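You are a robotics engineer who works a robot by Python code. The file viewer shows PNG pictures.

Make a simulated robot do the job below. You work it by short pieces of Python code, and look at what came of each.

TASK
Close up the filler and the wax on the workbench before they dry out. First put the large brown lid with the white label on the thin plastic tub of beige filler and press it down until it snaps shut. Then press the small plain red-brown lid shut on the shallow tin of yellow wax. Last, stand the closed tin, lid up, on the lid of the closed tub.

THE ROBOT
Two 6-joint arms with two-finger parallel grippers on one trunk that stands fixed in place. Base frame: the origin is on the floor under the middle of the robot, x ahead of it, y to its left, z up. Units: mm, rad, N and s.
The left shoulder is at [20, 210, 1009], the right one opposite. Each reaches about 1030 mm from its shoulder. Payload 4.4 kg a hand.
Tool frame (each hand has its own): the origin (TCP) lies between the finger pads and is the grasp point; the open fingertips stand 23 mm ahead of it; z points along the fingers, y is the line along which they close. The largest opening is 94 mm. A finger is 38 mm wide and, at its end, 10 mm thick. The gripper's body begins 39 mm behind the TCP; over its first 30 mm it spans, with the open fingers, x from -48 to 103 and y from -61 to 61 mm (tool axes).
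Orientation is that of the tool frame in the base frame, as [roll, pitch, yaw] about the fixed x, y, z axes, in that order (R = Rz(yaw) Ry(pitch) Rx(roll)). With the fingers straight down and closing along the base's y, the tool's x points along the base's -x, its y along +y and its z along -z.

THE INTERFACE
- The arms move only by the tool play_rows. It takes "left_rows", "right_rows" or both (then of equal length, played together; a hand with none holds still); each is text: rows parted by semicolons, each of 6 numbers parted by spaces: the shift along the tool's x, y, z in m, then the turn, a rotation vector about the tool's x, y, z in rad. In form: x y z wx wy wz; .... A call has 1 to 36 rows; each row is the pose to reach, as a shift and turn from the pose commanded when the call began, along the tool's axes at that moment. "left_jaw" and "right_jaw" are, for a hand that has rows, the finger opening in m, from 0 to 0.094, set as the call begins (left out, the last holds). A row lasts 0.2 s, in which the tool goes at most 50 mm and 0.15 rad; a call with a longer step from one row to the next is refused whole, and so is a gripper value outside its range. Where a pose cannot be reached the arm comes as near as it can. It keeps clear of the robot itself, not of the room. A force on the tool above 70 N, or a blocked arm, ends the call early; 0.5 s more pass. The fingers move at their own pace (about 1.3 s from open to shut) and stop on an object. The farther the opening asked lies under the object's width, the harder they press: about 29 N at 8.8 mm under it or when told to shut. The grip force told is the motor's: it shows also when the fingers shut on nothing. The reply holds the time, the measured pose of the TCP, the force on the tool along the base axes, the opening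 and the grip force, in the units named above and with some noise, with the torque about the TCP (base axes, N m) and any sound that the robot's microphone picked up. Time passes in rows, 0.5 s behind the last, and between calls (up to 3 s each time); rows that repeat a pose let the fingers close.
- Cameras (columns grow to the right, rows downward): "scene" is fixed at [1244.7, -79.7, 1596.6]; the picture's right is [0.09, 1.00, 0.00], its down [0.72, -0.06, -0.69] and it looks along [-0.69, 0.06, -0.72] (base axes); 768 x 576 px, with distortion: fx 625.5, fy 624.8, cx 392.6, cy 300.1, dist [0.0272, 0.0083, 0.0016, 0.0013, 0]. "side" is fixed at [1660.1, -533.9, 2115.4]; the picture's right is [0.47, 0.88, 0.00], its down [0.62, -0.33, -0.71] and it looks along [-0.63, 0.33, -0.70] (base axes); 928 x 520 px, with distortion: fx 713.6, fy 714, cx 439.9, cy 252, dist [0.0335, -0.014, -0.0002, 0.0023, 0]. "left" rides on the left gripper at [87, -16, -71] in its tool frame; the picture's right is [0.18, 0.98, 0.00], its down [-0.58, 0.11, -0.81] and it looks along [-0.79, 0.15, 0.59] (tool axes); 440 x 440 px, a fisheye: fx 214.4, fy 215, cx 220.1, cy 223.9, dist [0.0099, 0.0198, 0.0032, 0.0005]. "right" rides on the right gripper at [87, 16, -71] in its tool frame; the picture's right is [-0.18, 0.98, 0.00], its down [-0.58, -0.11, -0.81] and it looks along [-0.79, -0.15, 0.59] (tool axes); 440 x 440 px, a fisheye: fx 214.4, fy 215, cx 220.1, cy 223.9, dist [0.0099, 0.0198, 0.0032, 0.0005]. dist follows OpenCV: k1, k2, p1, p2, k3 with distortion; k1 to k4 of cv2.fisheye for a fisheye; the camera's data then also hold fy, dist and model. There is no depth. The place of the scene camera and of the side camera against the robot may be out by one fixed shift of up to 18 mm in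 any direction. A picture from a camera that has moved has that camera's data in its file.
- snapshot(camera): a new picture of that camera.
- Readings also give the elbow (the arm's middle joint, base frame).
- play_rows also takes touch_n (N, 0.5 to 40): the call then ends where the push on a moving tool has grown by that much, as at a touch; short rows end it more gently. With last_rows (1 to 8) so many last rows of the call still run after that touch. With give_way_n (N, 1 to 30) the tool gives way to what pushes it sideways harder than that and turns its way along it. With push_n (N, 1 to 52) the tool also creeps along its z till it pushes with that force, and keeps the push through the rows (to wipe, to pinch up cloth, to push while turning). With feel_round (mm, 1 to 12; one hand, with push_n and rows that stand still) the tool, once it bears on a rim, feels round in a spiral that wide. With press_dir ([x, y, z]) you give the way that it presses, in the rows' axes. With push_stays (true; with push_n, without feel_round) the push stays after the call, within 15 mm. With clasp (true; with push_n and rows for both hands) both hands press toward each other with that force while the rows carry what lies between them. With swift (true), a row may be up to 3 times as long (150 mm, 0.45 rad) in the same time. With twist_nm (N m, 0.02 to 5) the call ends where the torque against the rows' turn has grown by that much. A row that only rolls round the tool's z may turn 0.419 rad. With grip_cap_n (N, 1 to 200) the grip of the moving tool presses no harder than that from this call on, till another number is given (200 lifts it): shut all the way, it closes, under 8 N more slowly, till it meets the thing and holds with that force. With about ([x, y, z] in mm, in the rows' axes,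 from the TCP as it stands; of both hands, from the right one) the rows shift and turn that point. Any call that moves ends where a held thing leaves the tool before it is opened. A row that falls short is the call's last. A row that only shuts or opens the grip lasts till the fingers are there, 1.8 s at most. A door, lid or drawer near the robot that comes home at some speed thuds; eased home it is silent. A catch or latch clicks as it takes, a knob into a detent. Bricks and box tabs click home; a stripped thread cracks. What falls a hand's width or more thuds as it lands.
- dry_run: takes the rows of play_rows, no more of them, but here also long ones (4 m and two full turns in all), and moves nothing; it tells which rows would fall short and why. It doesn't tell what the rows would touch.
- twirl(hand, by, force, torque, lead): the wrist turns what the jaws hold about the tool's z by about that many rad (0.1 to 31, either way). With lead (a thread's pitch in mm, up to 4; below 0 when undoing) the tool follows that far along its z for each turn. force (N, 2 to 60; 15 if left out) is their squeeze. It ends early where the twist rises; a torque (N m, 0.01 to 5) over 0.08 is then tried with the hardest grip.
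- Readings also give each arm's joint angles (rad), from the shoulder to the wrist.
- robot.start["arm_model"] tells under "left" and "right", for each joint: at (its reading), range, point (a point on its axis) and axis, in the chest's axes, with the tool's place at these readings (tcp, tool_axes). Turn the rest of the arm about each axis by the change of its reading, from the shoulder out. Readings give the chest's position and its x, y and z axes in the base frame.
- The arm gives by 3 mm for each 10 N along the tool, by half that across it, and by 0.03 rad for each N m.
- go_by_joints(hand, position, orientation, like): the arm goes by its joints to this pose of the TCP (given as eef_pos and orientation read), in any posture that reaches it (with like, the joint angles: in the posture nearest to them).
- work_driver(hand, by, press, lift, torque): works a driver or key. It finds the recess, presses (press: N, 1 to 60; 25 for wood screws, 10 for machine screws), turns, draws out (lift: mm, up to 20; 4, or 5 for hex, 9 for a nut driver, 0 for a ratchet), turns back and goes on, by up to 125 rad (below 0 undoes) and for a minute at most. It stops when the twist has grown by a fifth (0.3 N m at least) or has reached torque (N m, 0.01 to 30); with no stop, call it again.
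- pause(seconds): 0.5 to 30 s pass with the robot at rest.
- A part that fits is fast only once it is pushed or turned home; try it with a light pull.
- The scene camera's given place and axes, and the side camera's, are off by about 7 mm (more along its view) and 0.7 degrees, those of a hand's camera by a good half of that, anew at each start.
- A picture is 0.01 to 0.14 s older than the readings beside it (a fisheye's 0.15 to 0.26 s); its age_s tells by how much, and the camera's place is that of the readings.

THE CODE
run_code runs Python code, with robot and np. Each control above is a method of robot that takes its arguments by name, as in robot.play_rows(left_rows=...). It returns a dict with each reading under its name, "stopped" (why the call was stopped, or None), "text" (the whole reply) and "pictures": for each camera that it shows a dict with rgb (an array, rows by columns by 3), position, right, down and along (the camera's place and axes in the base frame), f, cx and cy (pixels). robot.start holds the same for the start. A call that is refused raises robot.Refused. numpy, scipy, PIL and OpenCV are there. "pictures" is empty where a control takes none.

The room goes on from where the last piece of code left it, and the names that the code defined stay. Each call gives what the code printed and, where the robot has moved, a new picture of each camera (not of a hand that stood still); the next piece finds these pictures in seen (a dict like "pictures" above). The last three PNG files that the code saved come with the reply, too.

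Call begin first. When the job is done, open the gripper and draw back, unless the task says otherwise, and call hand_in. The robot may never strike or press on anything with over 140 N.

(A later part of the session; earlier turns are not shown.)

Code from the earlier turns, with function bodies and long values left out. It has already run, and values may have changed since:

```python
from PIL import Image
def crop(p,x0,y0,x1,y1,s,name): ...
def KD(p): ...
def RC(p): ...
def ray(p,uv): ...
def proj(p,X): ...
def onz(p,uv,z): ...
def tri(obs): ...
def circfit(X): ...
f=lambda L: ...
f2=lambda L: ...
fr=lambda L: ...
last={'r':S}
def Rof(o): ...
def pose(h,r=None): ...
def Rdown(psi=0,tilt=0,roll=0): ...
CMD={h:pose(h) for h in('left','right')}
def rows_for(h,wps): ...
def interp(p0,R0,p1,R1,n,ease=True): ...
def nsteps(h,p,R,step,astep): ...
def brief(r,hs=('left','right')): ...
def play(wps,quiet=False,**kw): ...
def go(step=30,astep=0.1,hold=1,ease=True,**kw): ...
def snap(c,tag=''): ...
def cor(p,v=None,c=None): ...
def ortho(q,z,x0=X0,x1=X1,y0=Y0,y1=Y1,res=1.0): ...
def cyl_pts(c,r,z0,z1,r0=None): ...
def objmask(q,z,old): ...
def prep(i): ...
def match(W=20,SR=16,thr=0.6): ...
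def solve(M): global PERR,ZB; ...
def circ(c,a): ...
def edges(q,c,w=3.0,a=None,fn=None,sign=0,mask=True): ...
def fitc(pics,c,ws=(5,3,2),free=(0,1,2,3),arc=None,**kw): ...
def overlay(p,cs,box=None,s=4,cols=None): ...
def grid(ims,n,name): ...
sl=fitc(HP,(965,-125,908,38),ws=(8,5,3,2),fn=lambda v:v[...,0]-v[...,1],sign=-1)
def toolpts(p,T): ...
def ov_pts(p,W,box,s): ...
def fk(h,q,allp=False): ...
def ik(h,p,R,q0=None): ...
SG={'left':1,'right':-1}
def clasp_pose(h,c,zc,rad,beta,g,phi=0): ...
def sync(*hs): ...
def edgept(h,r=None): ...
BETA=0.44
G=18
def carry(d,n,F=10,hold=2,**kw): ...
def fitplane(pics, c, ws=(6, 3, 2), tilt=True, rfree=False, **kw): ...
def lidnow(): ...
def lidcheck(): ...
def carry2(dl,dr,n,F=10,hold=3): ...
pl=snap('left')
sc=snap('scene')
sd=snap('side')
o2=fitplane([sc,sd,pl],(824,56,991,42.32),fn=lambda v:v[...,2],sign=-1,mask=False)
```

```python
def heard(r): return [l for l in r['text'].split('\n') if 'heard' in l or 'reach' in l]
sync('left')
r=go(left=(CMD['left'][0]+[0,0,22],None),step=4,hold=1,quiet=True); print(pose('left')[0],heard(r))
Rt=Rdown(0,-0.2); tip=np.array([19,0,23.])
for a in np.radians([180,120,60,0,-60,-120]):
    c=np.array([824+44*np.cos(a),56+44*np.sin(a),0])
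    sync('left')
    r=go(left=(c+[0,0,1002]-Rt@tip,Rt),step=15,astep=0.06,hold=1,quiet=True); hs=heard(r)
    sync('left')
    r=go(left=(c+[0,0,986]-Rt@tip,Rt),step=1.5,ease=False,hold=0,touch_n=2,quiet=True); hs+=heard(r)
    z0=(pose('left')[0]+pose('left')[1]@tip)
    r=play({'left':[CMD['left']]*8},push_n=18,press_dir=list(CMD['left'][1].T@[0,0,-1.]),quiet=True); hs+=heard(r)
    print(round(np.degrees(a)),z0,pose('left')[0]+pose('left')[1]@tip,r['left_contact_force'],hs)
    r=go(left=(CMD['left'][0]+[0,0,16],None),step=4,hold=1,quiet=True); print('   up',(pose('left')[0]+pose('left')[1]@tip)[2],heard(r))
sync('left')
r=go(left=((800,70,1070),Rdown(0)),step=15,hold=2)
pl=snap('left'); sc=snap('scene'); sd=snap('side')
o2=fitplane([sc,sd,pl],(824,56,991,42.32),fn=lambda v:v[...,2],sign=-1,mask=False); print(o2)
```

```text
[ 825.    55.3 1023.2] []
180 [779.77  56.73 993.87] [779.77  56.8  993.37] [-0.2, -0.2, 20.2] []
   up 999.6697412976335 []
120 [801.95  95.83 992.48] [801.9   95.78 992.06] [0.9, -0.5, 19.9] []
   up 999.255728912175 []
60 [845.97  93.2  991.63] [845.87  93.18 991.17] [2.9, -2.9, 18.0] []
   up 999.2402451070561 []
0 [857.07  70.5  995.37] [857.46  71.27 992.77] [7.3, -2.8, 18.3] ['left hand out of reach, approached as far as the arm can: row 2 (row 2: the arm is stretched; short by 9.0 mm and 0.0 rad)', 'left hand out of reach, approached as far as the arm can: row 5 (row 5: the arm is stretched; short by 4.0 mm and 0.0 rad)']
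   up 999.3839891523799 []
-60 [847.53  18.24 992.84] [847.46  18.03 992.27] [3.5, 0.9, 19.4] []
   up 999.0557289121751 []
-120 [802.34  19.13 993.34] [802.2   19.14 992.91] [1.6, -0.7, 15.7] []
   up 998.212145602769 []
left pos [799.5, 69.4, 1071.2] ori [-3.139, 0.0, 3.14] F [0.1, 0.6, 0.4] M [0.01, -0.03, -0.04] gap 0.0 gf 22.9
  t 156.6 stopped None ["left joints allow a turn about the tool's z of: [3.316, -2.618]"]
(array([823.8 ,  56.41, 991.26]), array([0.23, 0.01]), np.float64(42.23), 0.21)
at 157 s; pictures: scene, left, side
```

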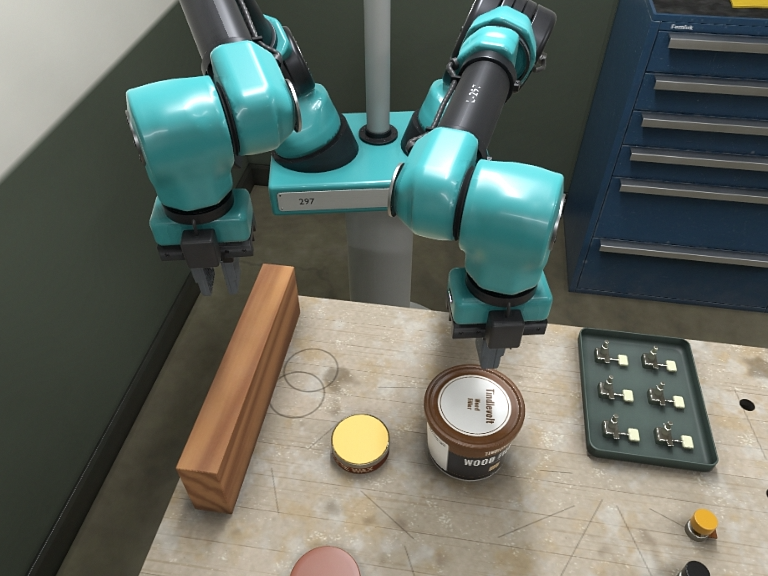

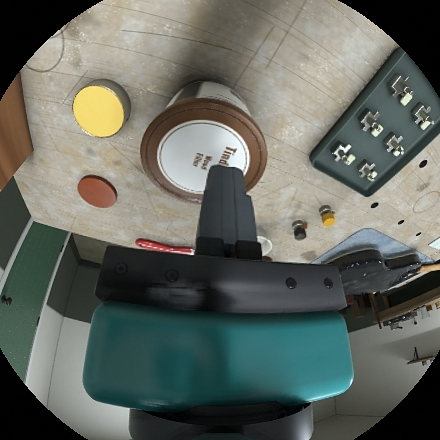

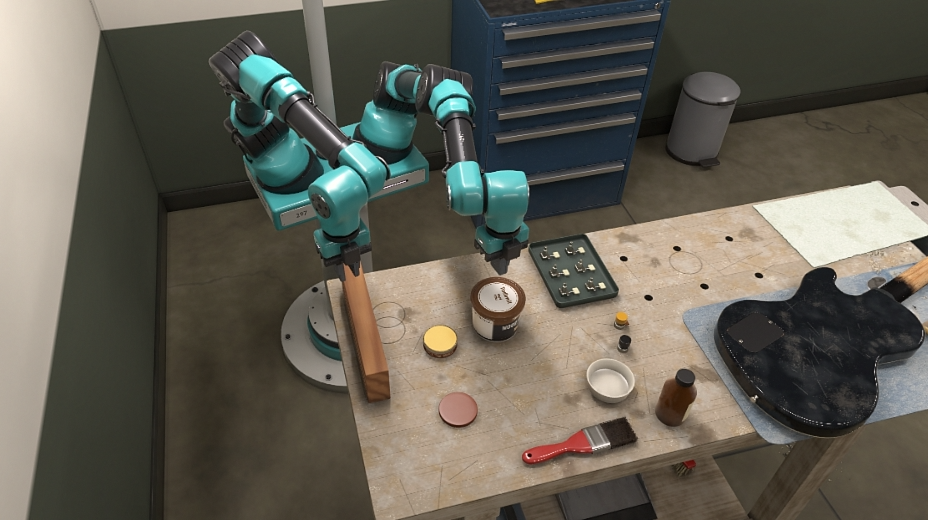

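```python
sync()
TC=np.array([824.0,56.2])
go(left=clasp_pose('left',TC,1025,72,BETA,G),left_jaw=G/1000,step=20,hold=1,quiet=True)
go(right=clasp_pose('right',TC,1025,72,BETA,G),step=25,hold=1,quiet=True)
sync()
go(left=clasp_pose('left',TC,997,66,BETA,G),right=clasp_pose('right',TC,997,66,BETA,G),step=6,hold=1,quiet=True)
sync()
go(left=clasp_pose('left',TC,988,64,BETA,G),right=clasp_pose('right',TC,988,64,BETA,G),step=2,hold=2)
sync()
go(left=clasp_pose('left',TC,988,59.5,BETA,G),right=clasp_pose('right',TC,988,59.5,BETA,G),step=1.5,hold=2)
for h in SG: print(h,edgept(h)[0])
```

```text
left pos [823.2, 121.0, 1013.5] ori [-2.7, 0.005, -3.135] F [0.8, 0.3, 0.9] M [-0.03, 0.03, 0.01] gap 17.8 gf 0.0
right pos [822.7, -10.9, 1012.6] ori [2.71, 0.003, -3.139] F [0.7, -0.1, 0.0] M [0.02, -0.01, -0.02] gap 18.5 gf 0.1
  t 163.7 stopped None ["left joints allow a turn about the tool's z of: [3.142, -2.793]", "right joints allow a turn about the tool's z of: [2.618, -3.142]"]
left pos [824.0, 117.6, 1012.3] ori [-2.71, -0.004, 3.139] F [-0.1, 0.3, -0.3] M [0.03, 0.02, -0.03] gap 17.8 gf 0.0
right pos [825.0, -3.3, 1012.3] ori [2.699, 0.006, -3.141] F [-0.4, 0.5, -0.4] M [0.01, 0.02, -0.04] gap 18.5 gf 0.1
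  t 165.2 stopped None ["left joints allow a turn about the tool's z of: [3.142, -2.793]", "right joints allow a turn about the tool's z of: [2.618, -3.142]"]
left [823.9  116.06 987.69]
right [825.15  -1.81 987.56]
at 165 s; pictures: scene, right, left, side
```

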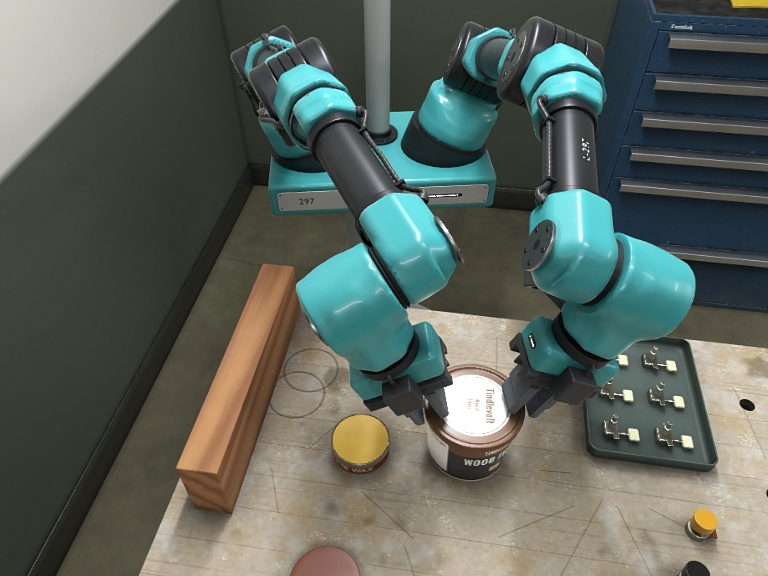

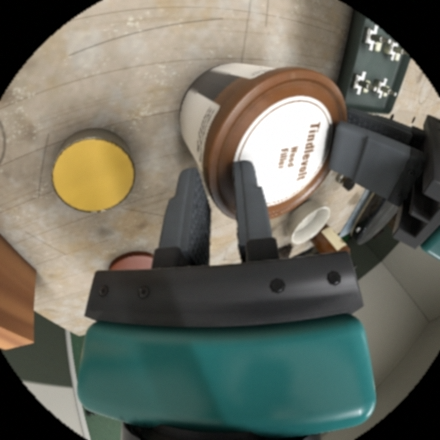

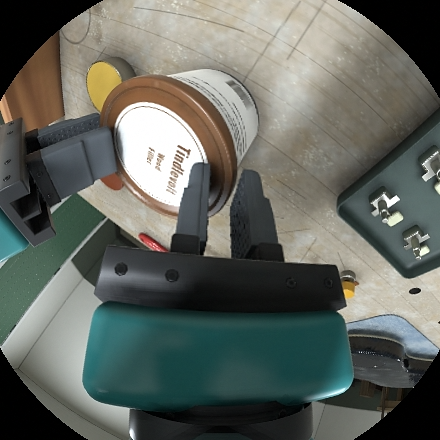

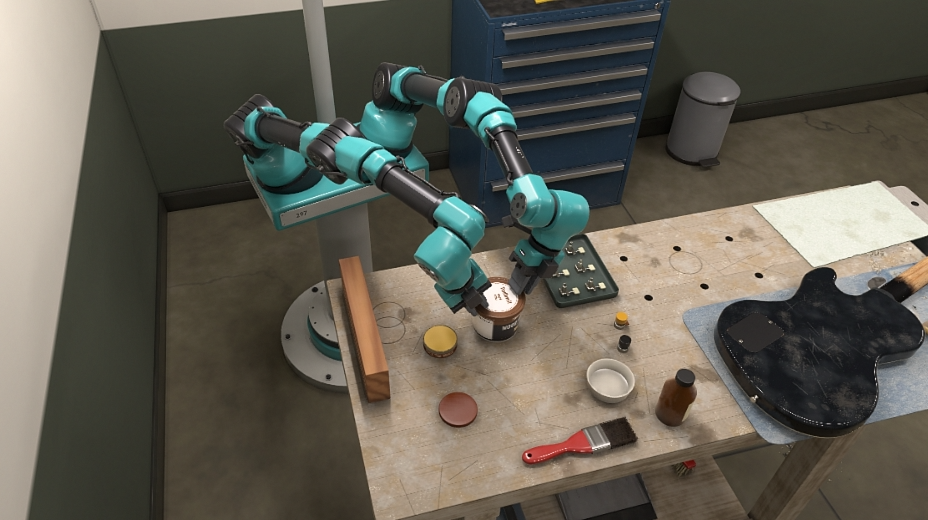

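```python
def fz():
    r=robot.pause(seconds=0.6); last['r']=r; f=r['left_contact_force'][2]+r['right_contact_force'][2]
    print('   Fz',r['left_contact_force'],r['right_contact_force'],round(f,1),heard(r)); return f
r=carry2([0,0,0],[0,0,0],4,F=9,hold=6); print(heard(r)); f=fz()
for i in range(7):
    if f<-2.8: break
    r=carry2([0,0,0.7],[0,0,0.7],2,F=9,hold=2); print(heard(r)); f=fz()
o,o2=lidcheck()
```

```text
[('left', array([823.2 , 114.88, 987.31]), [0.1, 8.9, -0.8], [0.25, -0.03, -0.01]), ('right', array([824.67,  -1.44, 987.53]), [-0.8, -10.0, -0.7], [-0.25, 0.01, 0.06])] None []
[]
   Fz [0.1, 9.4, -0.2] [-0.1, -8.8, -0.3] -0.5 []
[('left', array([823.22, 114.86, 987.31]), [-0.4, 9.1, -0.3], [0.22, -0.01, 0.03]), ('right', array([824.67,  -1.39, 987.53]), [-0.5, -9.6, -0.1], [-0.23, 0.03, 0.04])] None []
[]
   Fz [0.7, 9.9, -0.9] [-0.7, -10.5, -0.8] -1.7 []
[('left', array([823.25, 115.12, 987.36]), [-1.0, 9.7, -2.3], [0.21, 0.02, 0.02]), ('right', array([824.57,  -1.18, 987.61]), [-1.2, -10.7, -1.9], [-0.23, -0.04, 0.03])] None []
[]
   Fz [-0.2, 9.5, -3.1] [-1.0, -10.3, -2.6] -5.7 []
lid (array([824.77,  57.45, 990.14]), array([ 0.24, -0.22]), np.float64(42.45), 0.12) rel. to mid [0.86 0.48 2.65]
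hands fixed r (array([824.54,  57.35, 990.28]), array([ 0.32, -0.29]), np.float64(42.32), 0.23)
scene/side (array([823.93,  56.32, 991.66]), array([ 0., -0.]), np.float64(42.32), 0.15)
at 171 s; pictures: scene, side, b.png, a.png
```

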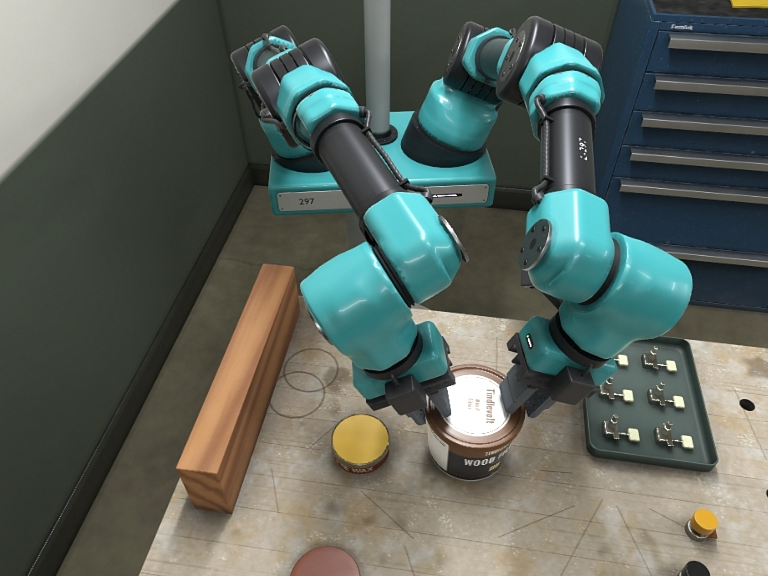

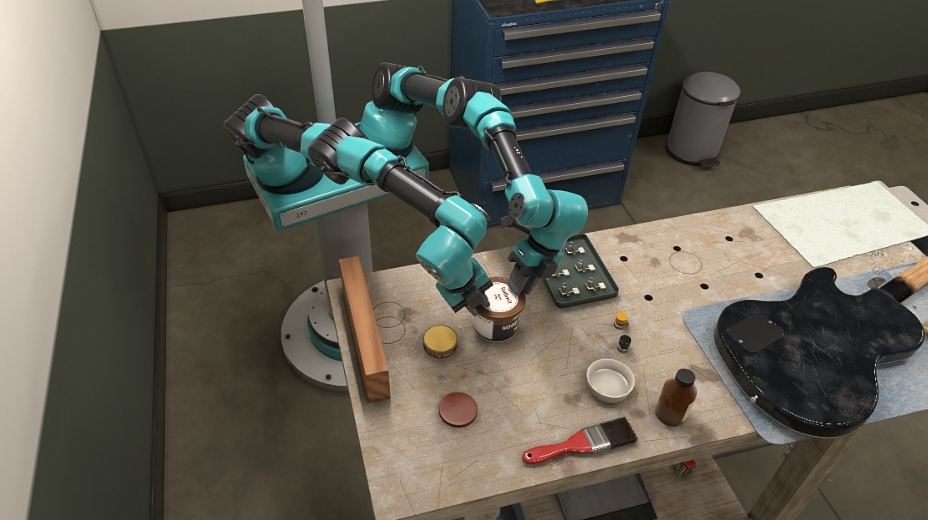

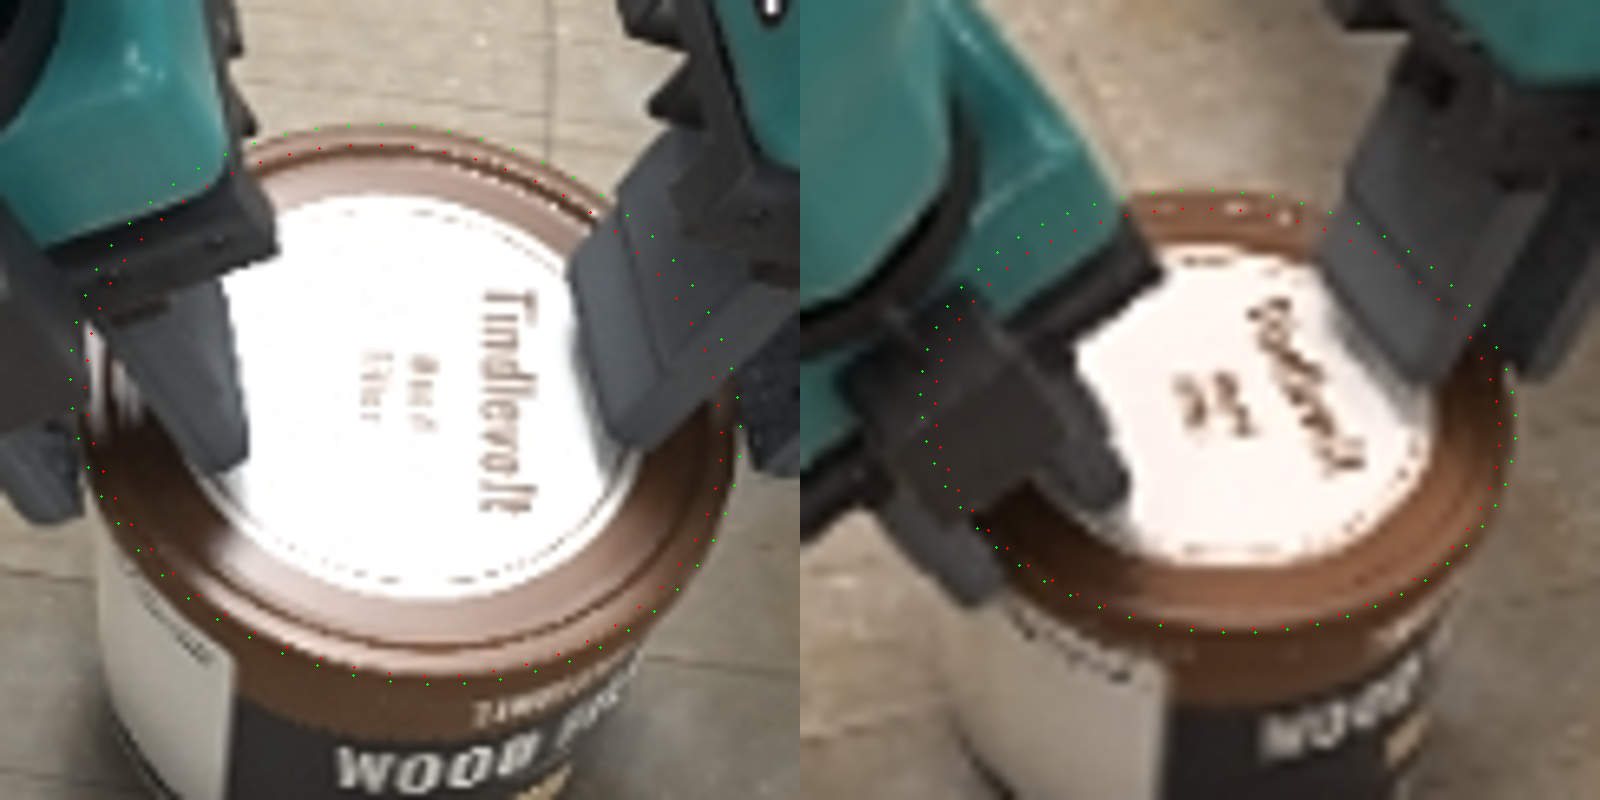

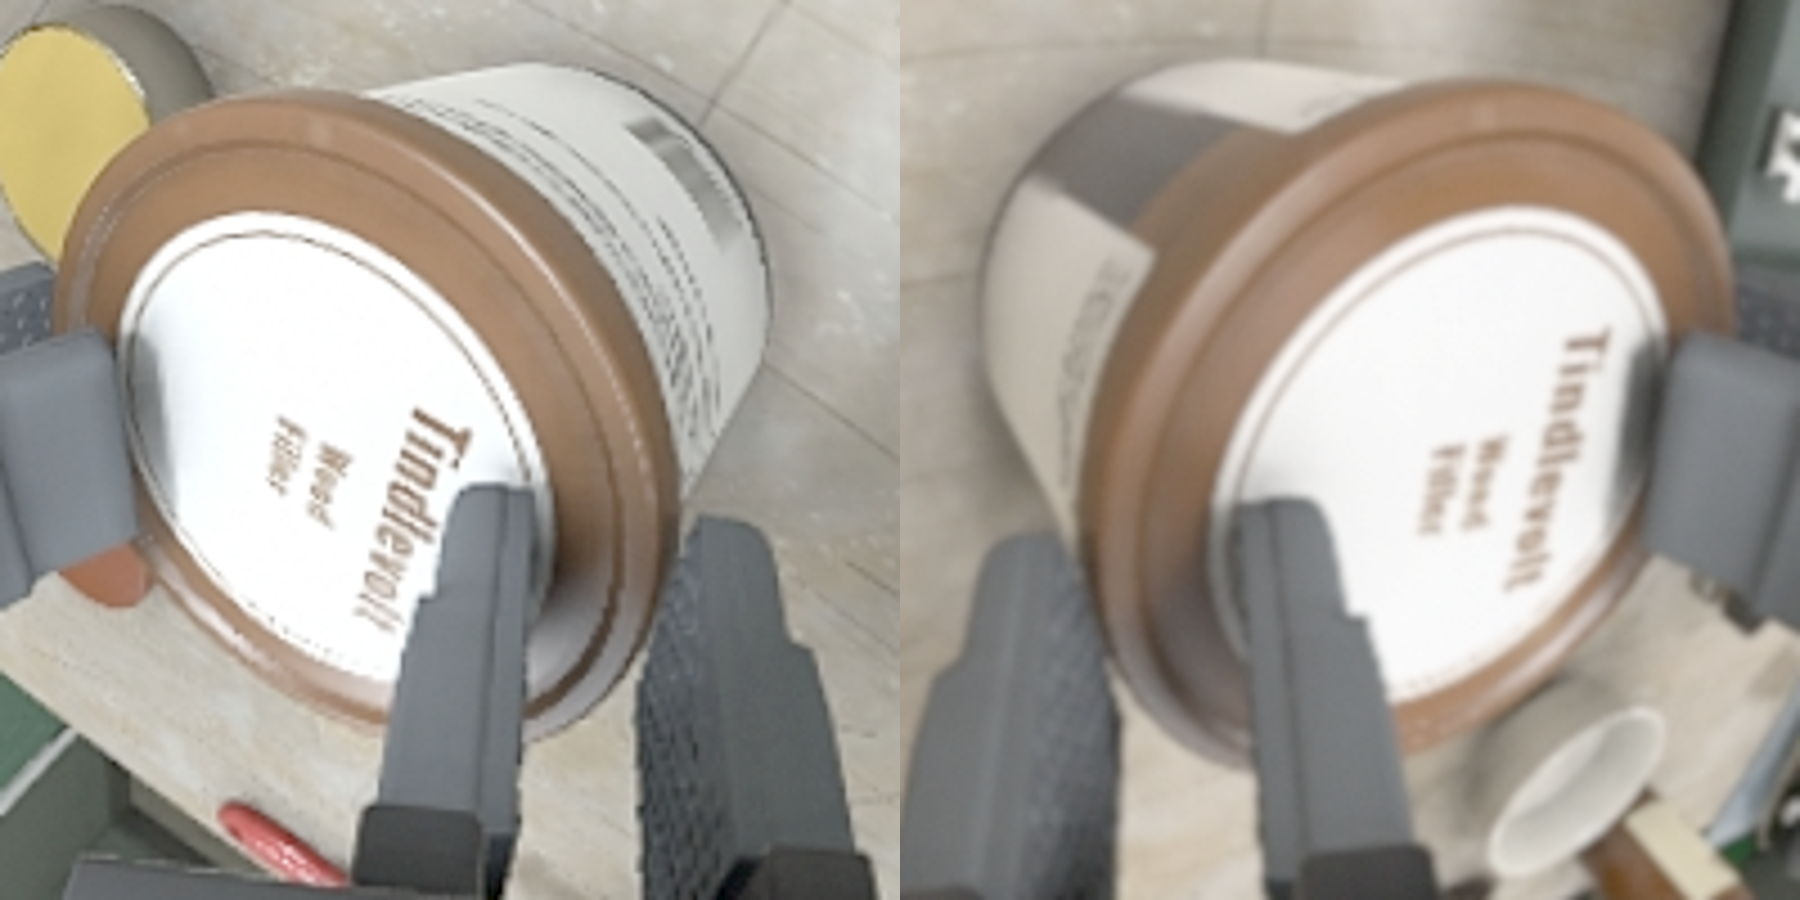

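```python
r=carry2([0,0,-1.0],[0,0,-1.0],2,F=9,hold=1); print(heard(r))
sync()
go(left=(CMD['left'][0]+[0,11,0.5],None),right=(CMD['right'][0]+[0,-11,0.5],None),step=2,hold=1)
r=go(left=(CMD['left'][0]+[0,15,45],None),right=(CMD['right'][0]+[0,-15,45],None),step=8,hold=0,quiet=True); print(heard(r))
sync()
r=go(left=((640,260,1130),Rdown(0)),right=((720,-110,1100),Rdown(0)),hold=1,left_jaw=0.094,right_jaw=0.094)
corner=np.array([-19,0,23.])
q=[-0.2,1.3,0,0.6,-0.6,0.7,-2.6]
for al in(0.7,0.74,0.78):
    for ps in(0.0,0.15):
        R=Rdown(np.pi+ps,al); print('al',al,'yaw',ps)
        for c in((977,-121.4,901),(977,-121.4,925),(940,-110,935),(880,-95,935),(816.5,-77,935),(816.5,-77,918)):
            print('   ',c,ik('right',np.array(c)-R@corner,R,q))
```

```text
[('left', array([823.43, 115.08, 987.43]), [0.8, 7.6, -1.0], [0.2, -0.01, 0.06]), ('right', array([824.97,  -1.05, 987.59]), [0.2, -7.9, -0.3], [-0.18, -0.01, 0.07])] None []
[]
left pos [823.6, 124.4, 1012.1] ori [-2.706, -0.004, 3.141] F [-0.1, 0.2, 0.4] M [0.0, 0.02, -0.05] gap 17.6 gf 0.1
right pos [824.2, -8.7, 1013.4] ori [2.7, 0.007, -3.139] F [0.3, -0.2, -0.6] M [0.01, 0.02, -0.02] gap 18.3 gf 0.1
  t 173.7 stopped None ["left joints allow a turn about the tool's z of: [3.142, -2.793]", "right joints allow a turn about the tool's z of: [2.618, -3.142]"]
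[]
left pos [640.7, 259.9, 1130.5] ori [-3.139, 0.004, -3.14] F [-0.3, -1.6, 0.0] M [0.04, -0.04, -0.01] gap 93.9 gf 0.0
right pos [719.3, -109.0, 1100.4] ori [3.14, -0.004, 3.138] F [0.5, -0.6, -0.2] M [-0.01, -0.01, 0.03] gap 93.4 gf 0.1
  t 177.6 stopped None ["left joints allow a turn about the tool's z of: [3.316, -2.618]", "right joints allow a turn about the tool's z of: [2.443, -3.491]"]
al 0.7 yaw 0.0
    (977, -121.4, 901) (array([-0.19,  1.4 ,  0.  ,  0.42, -0.6 ,  0.73, -2.75]), 0.0)
    (977, -121.4, 925) (array([-0.2 ,  1.42,  0.  ,  0.31, -0.56,  0.81, -2.8 ]), 0.9)
    (940, -110, 935) (array([-0.21,  1.16,  0.  ,  0.92, -0.85,  0.55, -2.44]), 0.0)
    (880, -95, 935) (array([-0.21,  0.99,  0.  ,  1.33, -1.25,  0.43, -1.98]), 0.0)
    (816.5, -77, 935) (array([-0.22,  0.88,  0.  ,  1.61, -1.62,  0.41, -1.57]), 0.0)
    (816.5, -77, 918) (array([-0.2 ,  0.9 ,  0.  ,  1.62, -1.69,  0.4 , -1.51]), 0.0)
al 0.7 yaw 0.15
    (977, -121.4, 901) (array([-0.18,  1.4 ,  0.  ,  0.39, -0.44,  0.73, -3.  ]), 1.3)
    (977, -121.4, 925) (array([-0.19,  1.37,  0.  ,  0.39, -0.44,  0.75, -3.  ]), 3.1)
    (940, -110, 935) (array([-0.2 ,  1.16,  0.  ,  0.88, -0.63,  0.53, -2.75]), 0.0)
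    (880, -95, 935) (array([-0.21,  0.99,  0.  ,  1.32, -1.07,  0.35, -2.27]), 0.0)
    (816.5, -77, 935) (array([-0.2 ,  0.87,  0.  ,  1.62, -1.6 ,  0.3 , -1.72]), 0.0)
    (816.5, -77, 918) (array([-0.18,  0.89,  0.  ,  1.62, -1.7 ,  0.29, -1.63]), 0.0)
al 0.74 yaw 0.0
    (977, -121.4, 901) (array([-0.18,  1.33,  0.  ,  0.62, -0.72,  0.59, -2.61]), 0.0)
    (977, -121.4, 925) (array([-0.19,  1.32,  0.  ,  0.58, -0.68,  0.64, -2.65]), 0.0)
    (940, -110, 935) (array([-0.2 ,  1.13,  0.  ,  1.  , -0.97,  0.48, -2.31]), 0.0)
    (880, -95, 935) (array([-0.2 ,  0.98,  0.  ,  1.38, -1.42,  0.4 , -1.82]), 0.0)
    (816.5, -77, 935) (array([-0.2 ,  0.87,  0.  ,  1.63, -1.78,  0.4 , -1.43]), 0.0)
    (816.5, -77, 918) (array([-0.19,  0.89,  0.  ,  1.64, -1.85,  0.4 , -1.37]), 0.0)
al 0.74 yaw 0.15
    (977, -121.4, 901) (array([-0.17,  1.33,  0.  ,  0.56, -0.5 ,  0.6 , -2.93]), 0.0)
    (977, -121.4, 925) (array([-0.18,  1.32,  0.  ,  0.51, -0.48,  0.65, -2.96]), 0.0)
    (940, -110, 935) (array([-0.2 ,  1.13,  0.  ,  0.96, -0.73,  0.45, -2.66]), 0.0)
    (880, -95, 935) (array([-0.19,  0.97,  0.  ,  1.37, -1.29,  0.3 , -2.07]), 0.0)
    (816.5, -77, 935) (array([-0.17,  0.86,  0.  ,  1.64, -1.82,  0.28, -1.52]), 0.0)
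    (816.5, -77, 918) (array([-0.16,  0.88,  0.  ,  1.64, -1.92,  0.28, -1.44]), 0.0)
al 0.78 yaw 0.0
    (977, -121.4, 901) (array([-0.17,  1.29,  0.  ,  0.74, -0.86,  0.5 , -2.47]), 0.0)
    (977, -121.4, 925) (array([-0.19,  1.27,  0.  ,  0.71, -0.8 ,  0.54, -2.53]), 0.0)
    (940, -110, 935) (array([-0.19,  1.12,  0.  ,  1.07, -1.13,  0.43, -2.16]), 0.0)
    (880, -95, 935) (array([-0.18,  0.97,  0.  ,  1.41, -1.6 ,  0.37, -1.66]), 0.0)
    (816.5, -77, 935) (array([-0.19,  0.87,  0.  ,  1.65, -1.93,  0.41, -1.3 ]), 0.0)
    (816.5, -77, 918) (array([-0.17,  0.89,  0.  ,  1.65, -1.99,  0.41, -1.24]), 0.0)
al 0.78 yaw 0.15
    (977, -121.4, 901) (array([-0.17,  1.29,  0.  ,  0.68, -0.58,  0.49, -2.84]), 0.0)
    (977, -121.4, 925) (array([-0.18,  1.27,  0.  ,  0.65, -0.55,  0.54, -2.88]), 0.0)
    (940, -110, 935) (array([-0.19,  1.11,  0.  ,  1.03, -0.86,  0.37, -2.53]), 0.0)
    (880, -95, 935) (array([-0.16,  0.96,  0.  ,  1.42, -1.54,  0.26, -1.84]), 0.0)
    (816.5, -77, 935) (array([-0.15,  0.86,  0.  ,  1.65, -2.02,  0.28, -1.34]), 0.0)
    (816.5, -77, 918) (array([-0.14,  0.88,  0.  ,  1.65, -2.11,  0.28, -1.26]), 0.0)
at 178 s; pictures: scene, right, left, side
```

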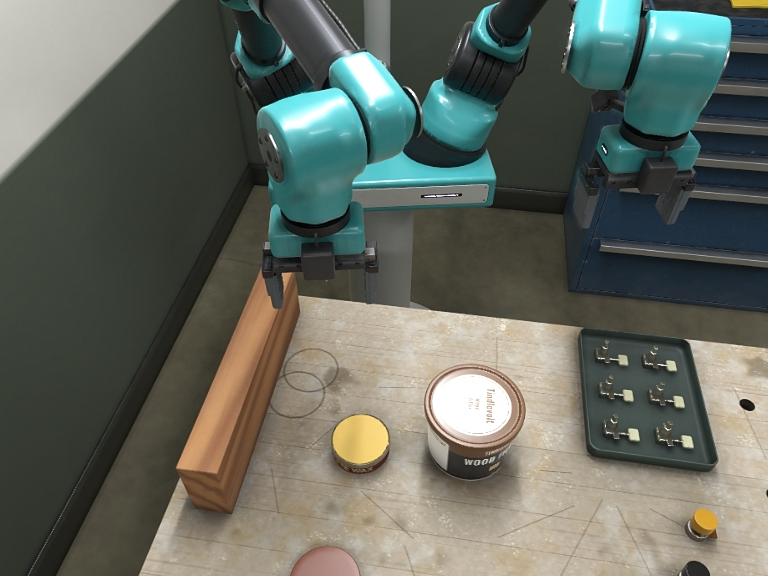

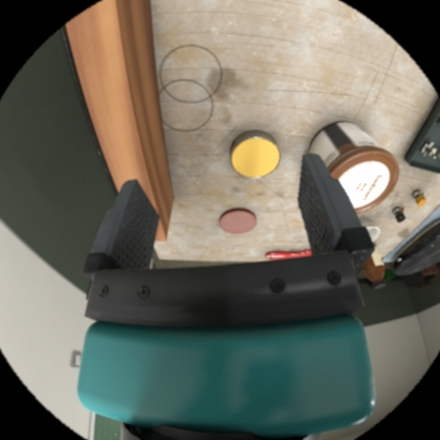

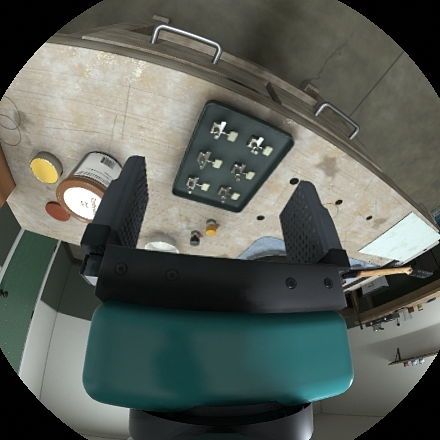

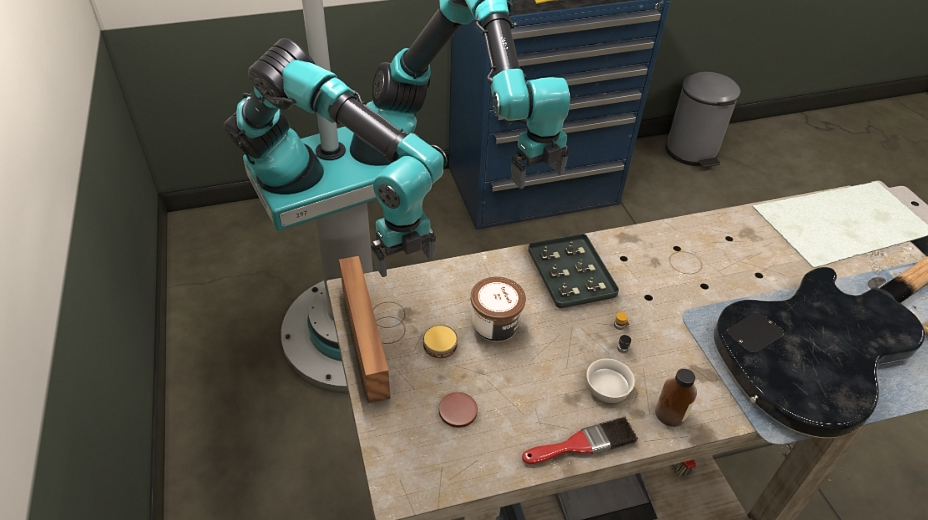

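```python
def cylsurf(a,b,r):
    d=(b-a)/np.linalg.norm(b-a); u=np.cross(d,[0.3,0.5,0.81]); u/=np.linalg.norm(u); v=np.cross(d,u); t=np.linspace(0,2*np.pi,24,endpoint=False)
    ring=np.outer(np.cos(t),u)+np.outer(np.sin(t),v); return np.vstack([a+(b-a)*s+ring*r for s in np.linspace(0,1,8)]+[a+ring*r/2,b+ring*r/2])
def body(h,q):
    p,R,pts,axs=fk(h,q,True); w=pts[5]; a=axs[5]*(1 if h=='right' else -1); fa=(w-pts[4])/np.linalg.norm(w-pts[4])
    gx=np.array([[x,y,z] for x in np.linspace(-48,45,5) for y in np.linspace(-63,63,5) for z in(-39,-69,-95)]+[[x,y,z] for x in(60,103) for y in(-35,0,35) for z in(-45,-69,-100)])
    return {'bump':np.vstack([cylsurf(w-58*a,w+108*a,50),cylsurf(w+75*a,w+50*a-110*fa,45)]),'j6':cylsurf(w,w+85*R[:,2],52),'grip':p+gx@R.T,'fore':cylsurf(pts[4],w-100*fa,45)}
def dcyl(P,c,r,z): 
    a=np.hypot(P[:,0]-c[0],P[:,1]-c[1])-r; b=P[:,2]-z; return np.where((a<0)&(b<0),np.maximum(a,b),np.hypot(np.maximum(a,0),np.maximum(b,0))).min()
def dblock(P):
    u=np.array([0.975,-0.222]); v=np.array([-0.222,-0.975]); d=P[:,:2]-[580,-157]; a=d@u; b=d@v
    return np.sqrt(np.maximum(0,np.maximum(-a,a-320))**2+np.maximum(0,np.maximum(-b,b-50))**2+np.maximum(0,P[:,2]-993)**2).min()
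def clear(h,q):
    B=body(h,q); o={}
    for n,f in(('tub',lambda P:dcyl(P,(824,56),58.5,993)),('block',dblock),('tin',lambda P:dcyl(P,(816.5,-77),37,924)),('bench',lambda P:P[:,2].min()-900)):
        k=min(B,key=lambda k:f(B[k])); o[n]=(k,int(f(B[k])))
    return o
q=[-0.2,1.3,0,0.6,-0.6,0.7,-2.6]
AL=0.75; RS=Rdown(np.pi,AL)
for c in((860,-100,1000),(930,-115,960),(977,-121.4,930),(977,-121.4,901),(940,-115,935),(880,-100,935),(816.5,-77,935),(816.5,-77,915)):
    qq,e=ik('right',np.array(c)-RS@corner,RS,q); print(c,qq,e,clear('right',qq))
sync('right')
W=[]
for ps in np.linspace(0,np.pi,27)[1:]: W.append((CMD['right'][0],Rdown(ps,0)))
print(robot.dry_run(right_rows=rows_for('right',W))['text'])
```

```text
(860, -100, 1000) [-0.24  0.87  0.    1.43 -1.3   0.43 -1.92] 0.0 {'tub': ('grip', 50), 'block': ('grip', 53), 'tin': ('grip', 101), 'bench': ('grip', 125)}
(930, -115, 960) [-0.21  1.07  0.    1.07 -1.    0.48 -2.28] 0.0 {'tub': ('grip', 53), 'block': ('grip', 41), 'tin': ('grip', 63), 'bench': ('grip', 85)}
(977, -121.4, 930) [-0.2   1.3   0.    0.6  -0.7   0.63 -2.63] 0.0 {'tub': ('bump', 36), 'block': ('grip', 39), 'tin': ('grip', 67), 'bench': ('grip', 55)}
(977, -121.4, 901) [-0.18  1.32  0.    0.65 -0.76  0.57 -2.58] 0.0 {'tub': ('bump', 24), 'block': ('grip', 38), 'tin': ('grip', 47), 'bench': ('grip', 26)}
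(940, -115, 935) [-0.19  1.13  0.    1.02 -1.    0.46 -2.28] 0.0 {'tub': ('bump', 36), 'block': ('grip', 37), 'tin': ('grip', 43), 'bench': ('grip', 60)}
(880, -100, 935) [-0.19  0.98  0.    1.39 -1.47  0.38 -1.78] 0.0 {'tub': ('grip', 34), 'block': ('grip', 39), 'tin': ('grip', 36), 'bench': ('grip', 60)}
(816.5, -77, 935) [-0.2   0.87  0.    1.64 -1.81  0.4  -1.4 ] 0.0 {'tub': ('grip', 20), 'block': ('bump', 34), 'tin': ('grip', 45), 'bench': ('grip', 60)}
(816.5, -77, 915) [-0.18  0.9   0.    1.64 -1.9   0.4  -1.32] 0.0 {'tub': ('grip', 14), 'block': ('bump', 21), 'tin': ('grip', 31), 'bench': ('grip', 40)}
right hand would fall short: row 26 (row 26: joint 6 at its end (1 is at the shoulder); short by 1.0 mm and 0.593 rad; another posture of the arm reaches the last pose)
at 178 s; pictures: scene, side
```

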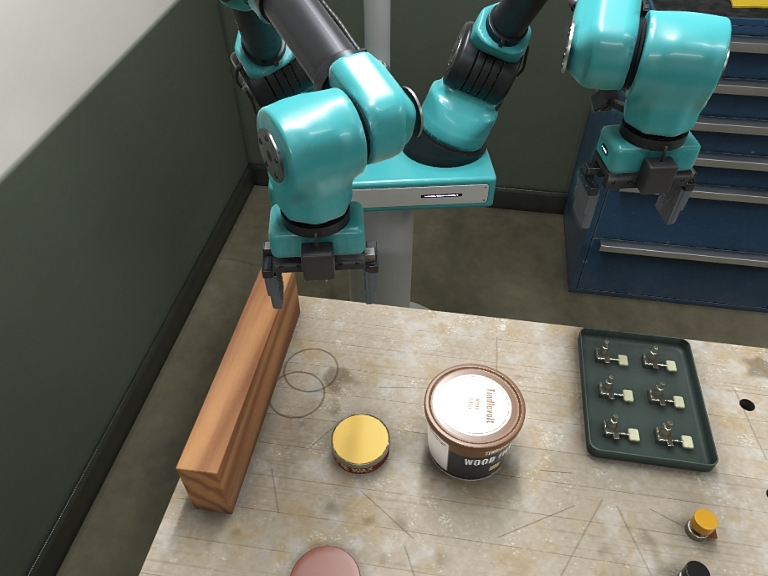

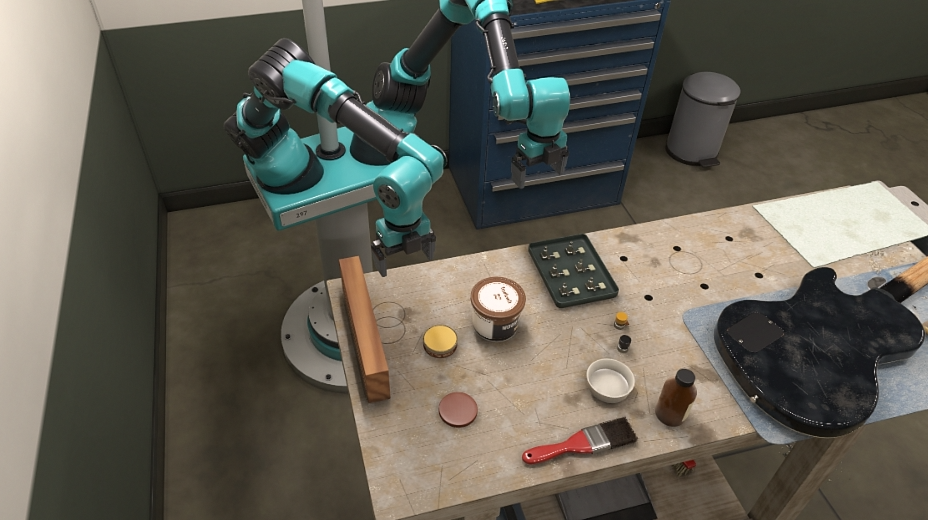

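```python
def trygo(h,p,R,**kw):
    n=min(36,nsteps(h,p,R,kw.get('step',30),kw.get('astep',0.1)))
    t=robot.dry_run(**{h+'_rows':rows_for(h,interp(*CMD[h],np.array(p,float),R,n))})['text']
    if 'every row' not in t: raise Exception(t)
    return go(**{h:(p,R)},**kw)
trygo('right',(740,-110,1090),Rdown(1.5,0),quiet=True,hold=0)
trygo('right',(780,-110,1080),Rdown(2.8,0.1),quiet=True,hold=0)
r=trygo('right',np.array((900,-110,1000))-RS@corner,RS,astep=0.06,hold=2); print(r['right_joint angles'])
p1=snap('right')
sync('right')
r=trygo('right',np.array((975,-121.4,935))-RS@corner,RS,step=10,astep=0.06,hold=2); print(r['right_joint angles'])
p2=snap('right'); sd=snap('side'); sc=snap('scene')
for pp in(p1,p2): print(fitc([pp],sl[0],free=(0,1),fn=lambda v:v[...,0]-v[...,1],sign=-1))
grid([overlay(pp,[sl[0]],s=600) for pp in(p1,p2,sd)],3,'a.png')
```

```text
right pos [897.4, -107.4, 1029.2] ori [3.139, -0.744, 0.002] F [0.3, -0.6, -0.7] M [-0.01, -0.01, 0.0] gap 93.4 gf 0.1
  t 187.4 stopped None ["right joints allow a turn about the tool's z of: [5.236, -0.698]"]
[-0.237, 0.967, 0.0, 1.204, -1.051, 0.487, -2.203]
right pos [973.9, -121.7, 964.3] ori [3.138, -0.754, 0.002] F [0.0, 0.7, -0.6] M [0.01, 0.0, -0.03] gap 93.4 gf 0.0
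  t 190.1 stopped None ["right joints allow a turn about the tool's z of: [5.585, -0.349]"]
[-0.195, 1.293, 0.0, 0.611, -0.705, 0.625, -2.634]
(array([ 975.96, -121.13,  908.65,   38.33]), 0.32, 90)
(array([ 976.77, -122.53,  908.65,   38.33]), 0.51, 90)
at 190 s; pictures: scene, right, side, a.png
```

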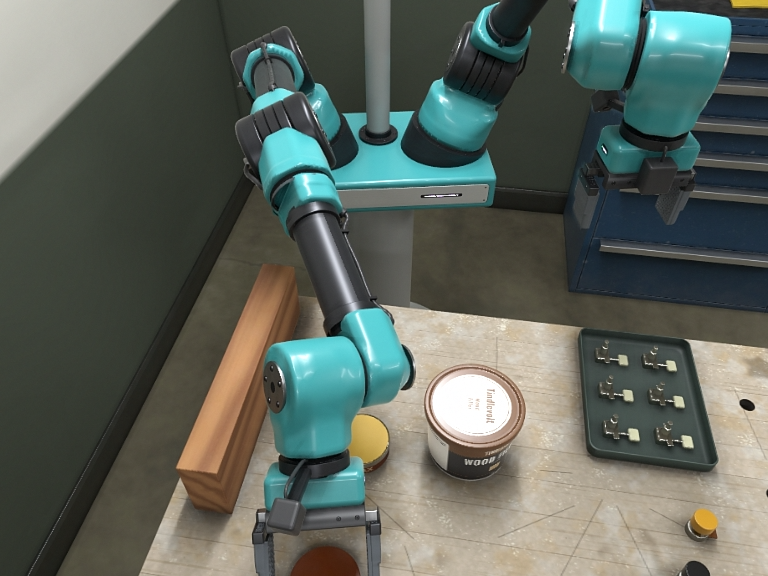

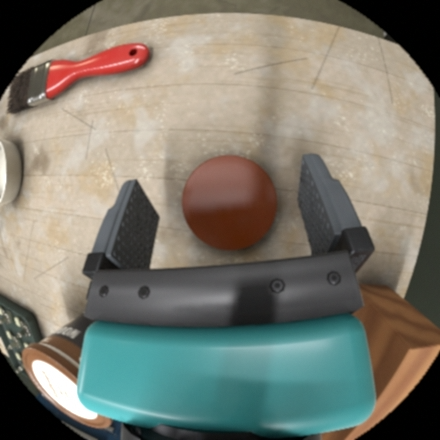

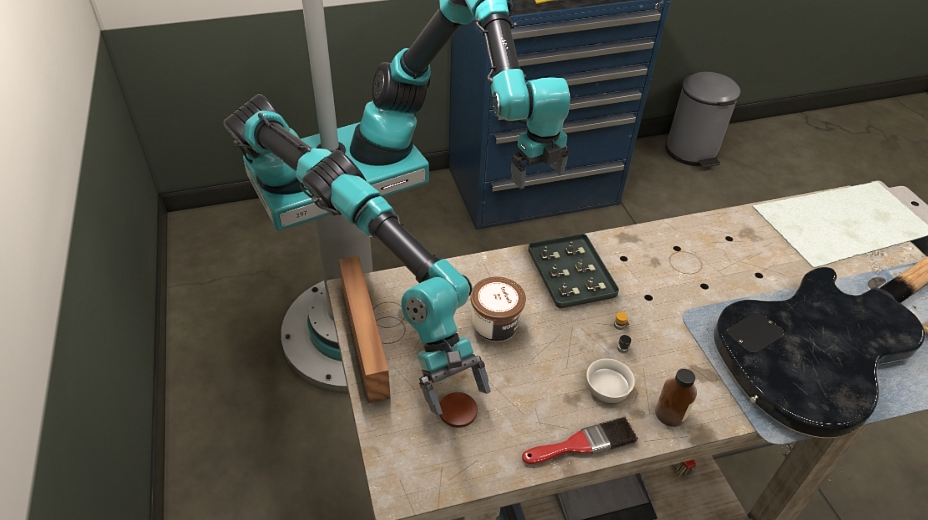

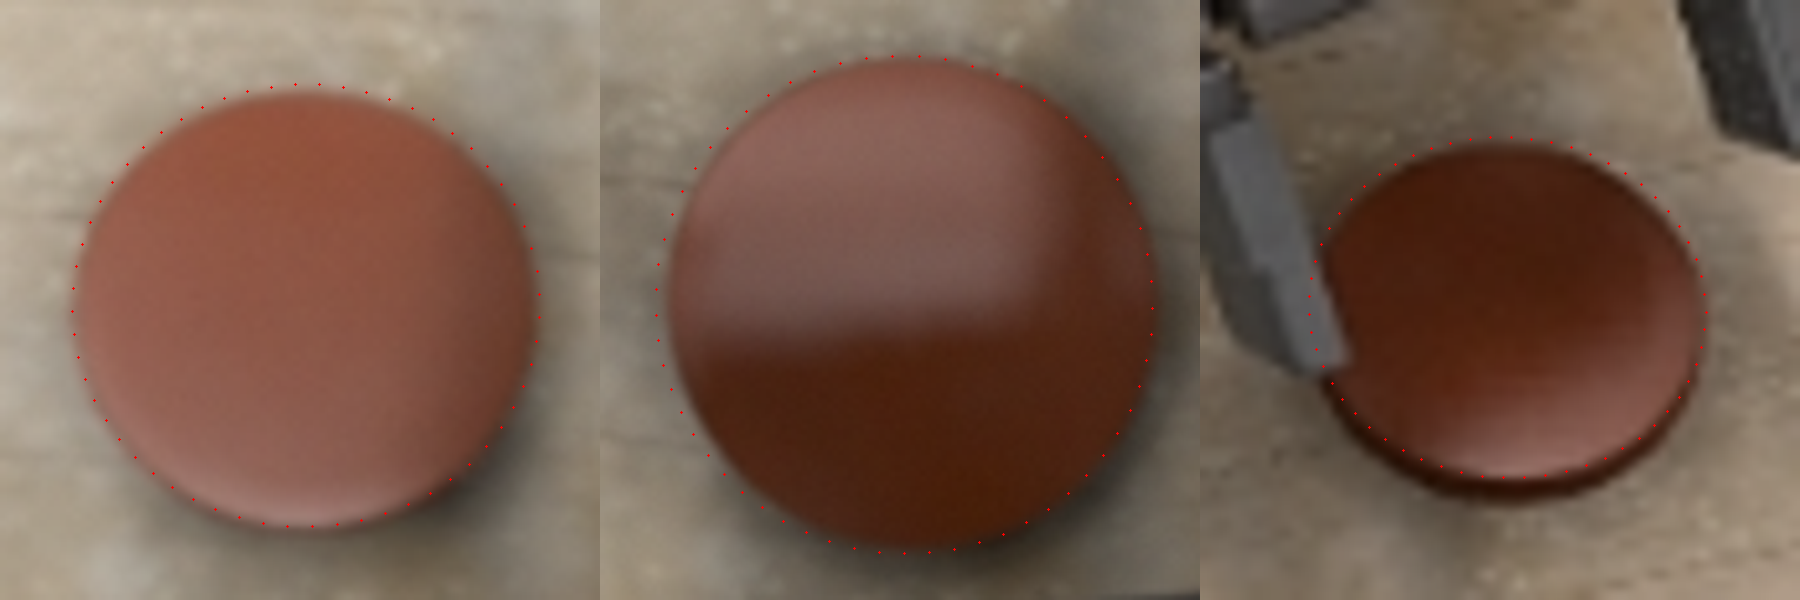

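```python
def cpt(): 
    p,R=pose('right'); return p+R@corner
sync('right')
r=trygo('right',np.array((976.6,-122.2,911))-RS@corner,RS,step=6,hold=1); print(cpt())
sync('right')
r=go(right=(np.array((976.6,-122.2,896))-RS@corner,RS),step=1.0,ease=False,hold=0,touch_n=2); print(cpt())
p3=snap('right'); o=fitc([p3],sl[0],free=(0,1,3),fn=lambda v:v[...,0]-v[...,1],sign=-1); print(o)
P_,R_=pose('right')
Image.fromarray(ov_pts(p3,[P_+R_@[-19,s*47,23] for s in(-1,1)]+[o[0][:3]],(90,120,370,290),4.5)).save('a.png')
```

```text
right pos [975.6, -123.7, 940.8] ori [-3.132, -0.752, -0.005] F [0.3, 0.3, 0.7] M [0.02, -0.02, 0.01] gap 93.4 gf 0.1
  t 191.4 stopped None ["right joints allow a turn about the tool's z of: [5.585, -0.349]"]
[ 977.44 -123.49  911.02]
right pos [974.6, -123.2, 929.6] ori [3.139, -0.749, 0.002] F [0.6, -0.5, 0.8] M [0.01, -0.01, -0.01] gap 93.4 gf 0.0
  t 195.1 stopped stopped in row 16 (right hand): the force on the tool changed by as much as was asked; the commanded pose now lies on the row's line, as far along as the tool got ["right joints allow a turn about the tool's z of: [5.585, -0.349]", "stopped in row 16 (right hand): the force on the tool changed by as much as was asked; the commanded pose now lies on the row's line, as far along as the tool got"]
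[ 976.35 -123.26  899.82]
(array([ 976.36, -121.82,  908.65,   37.7 ]), 0.02, 73)
at 195 s; pictures: scene, right, side, a.png
```

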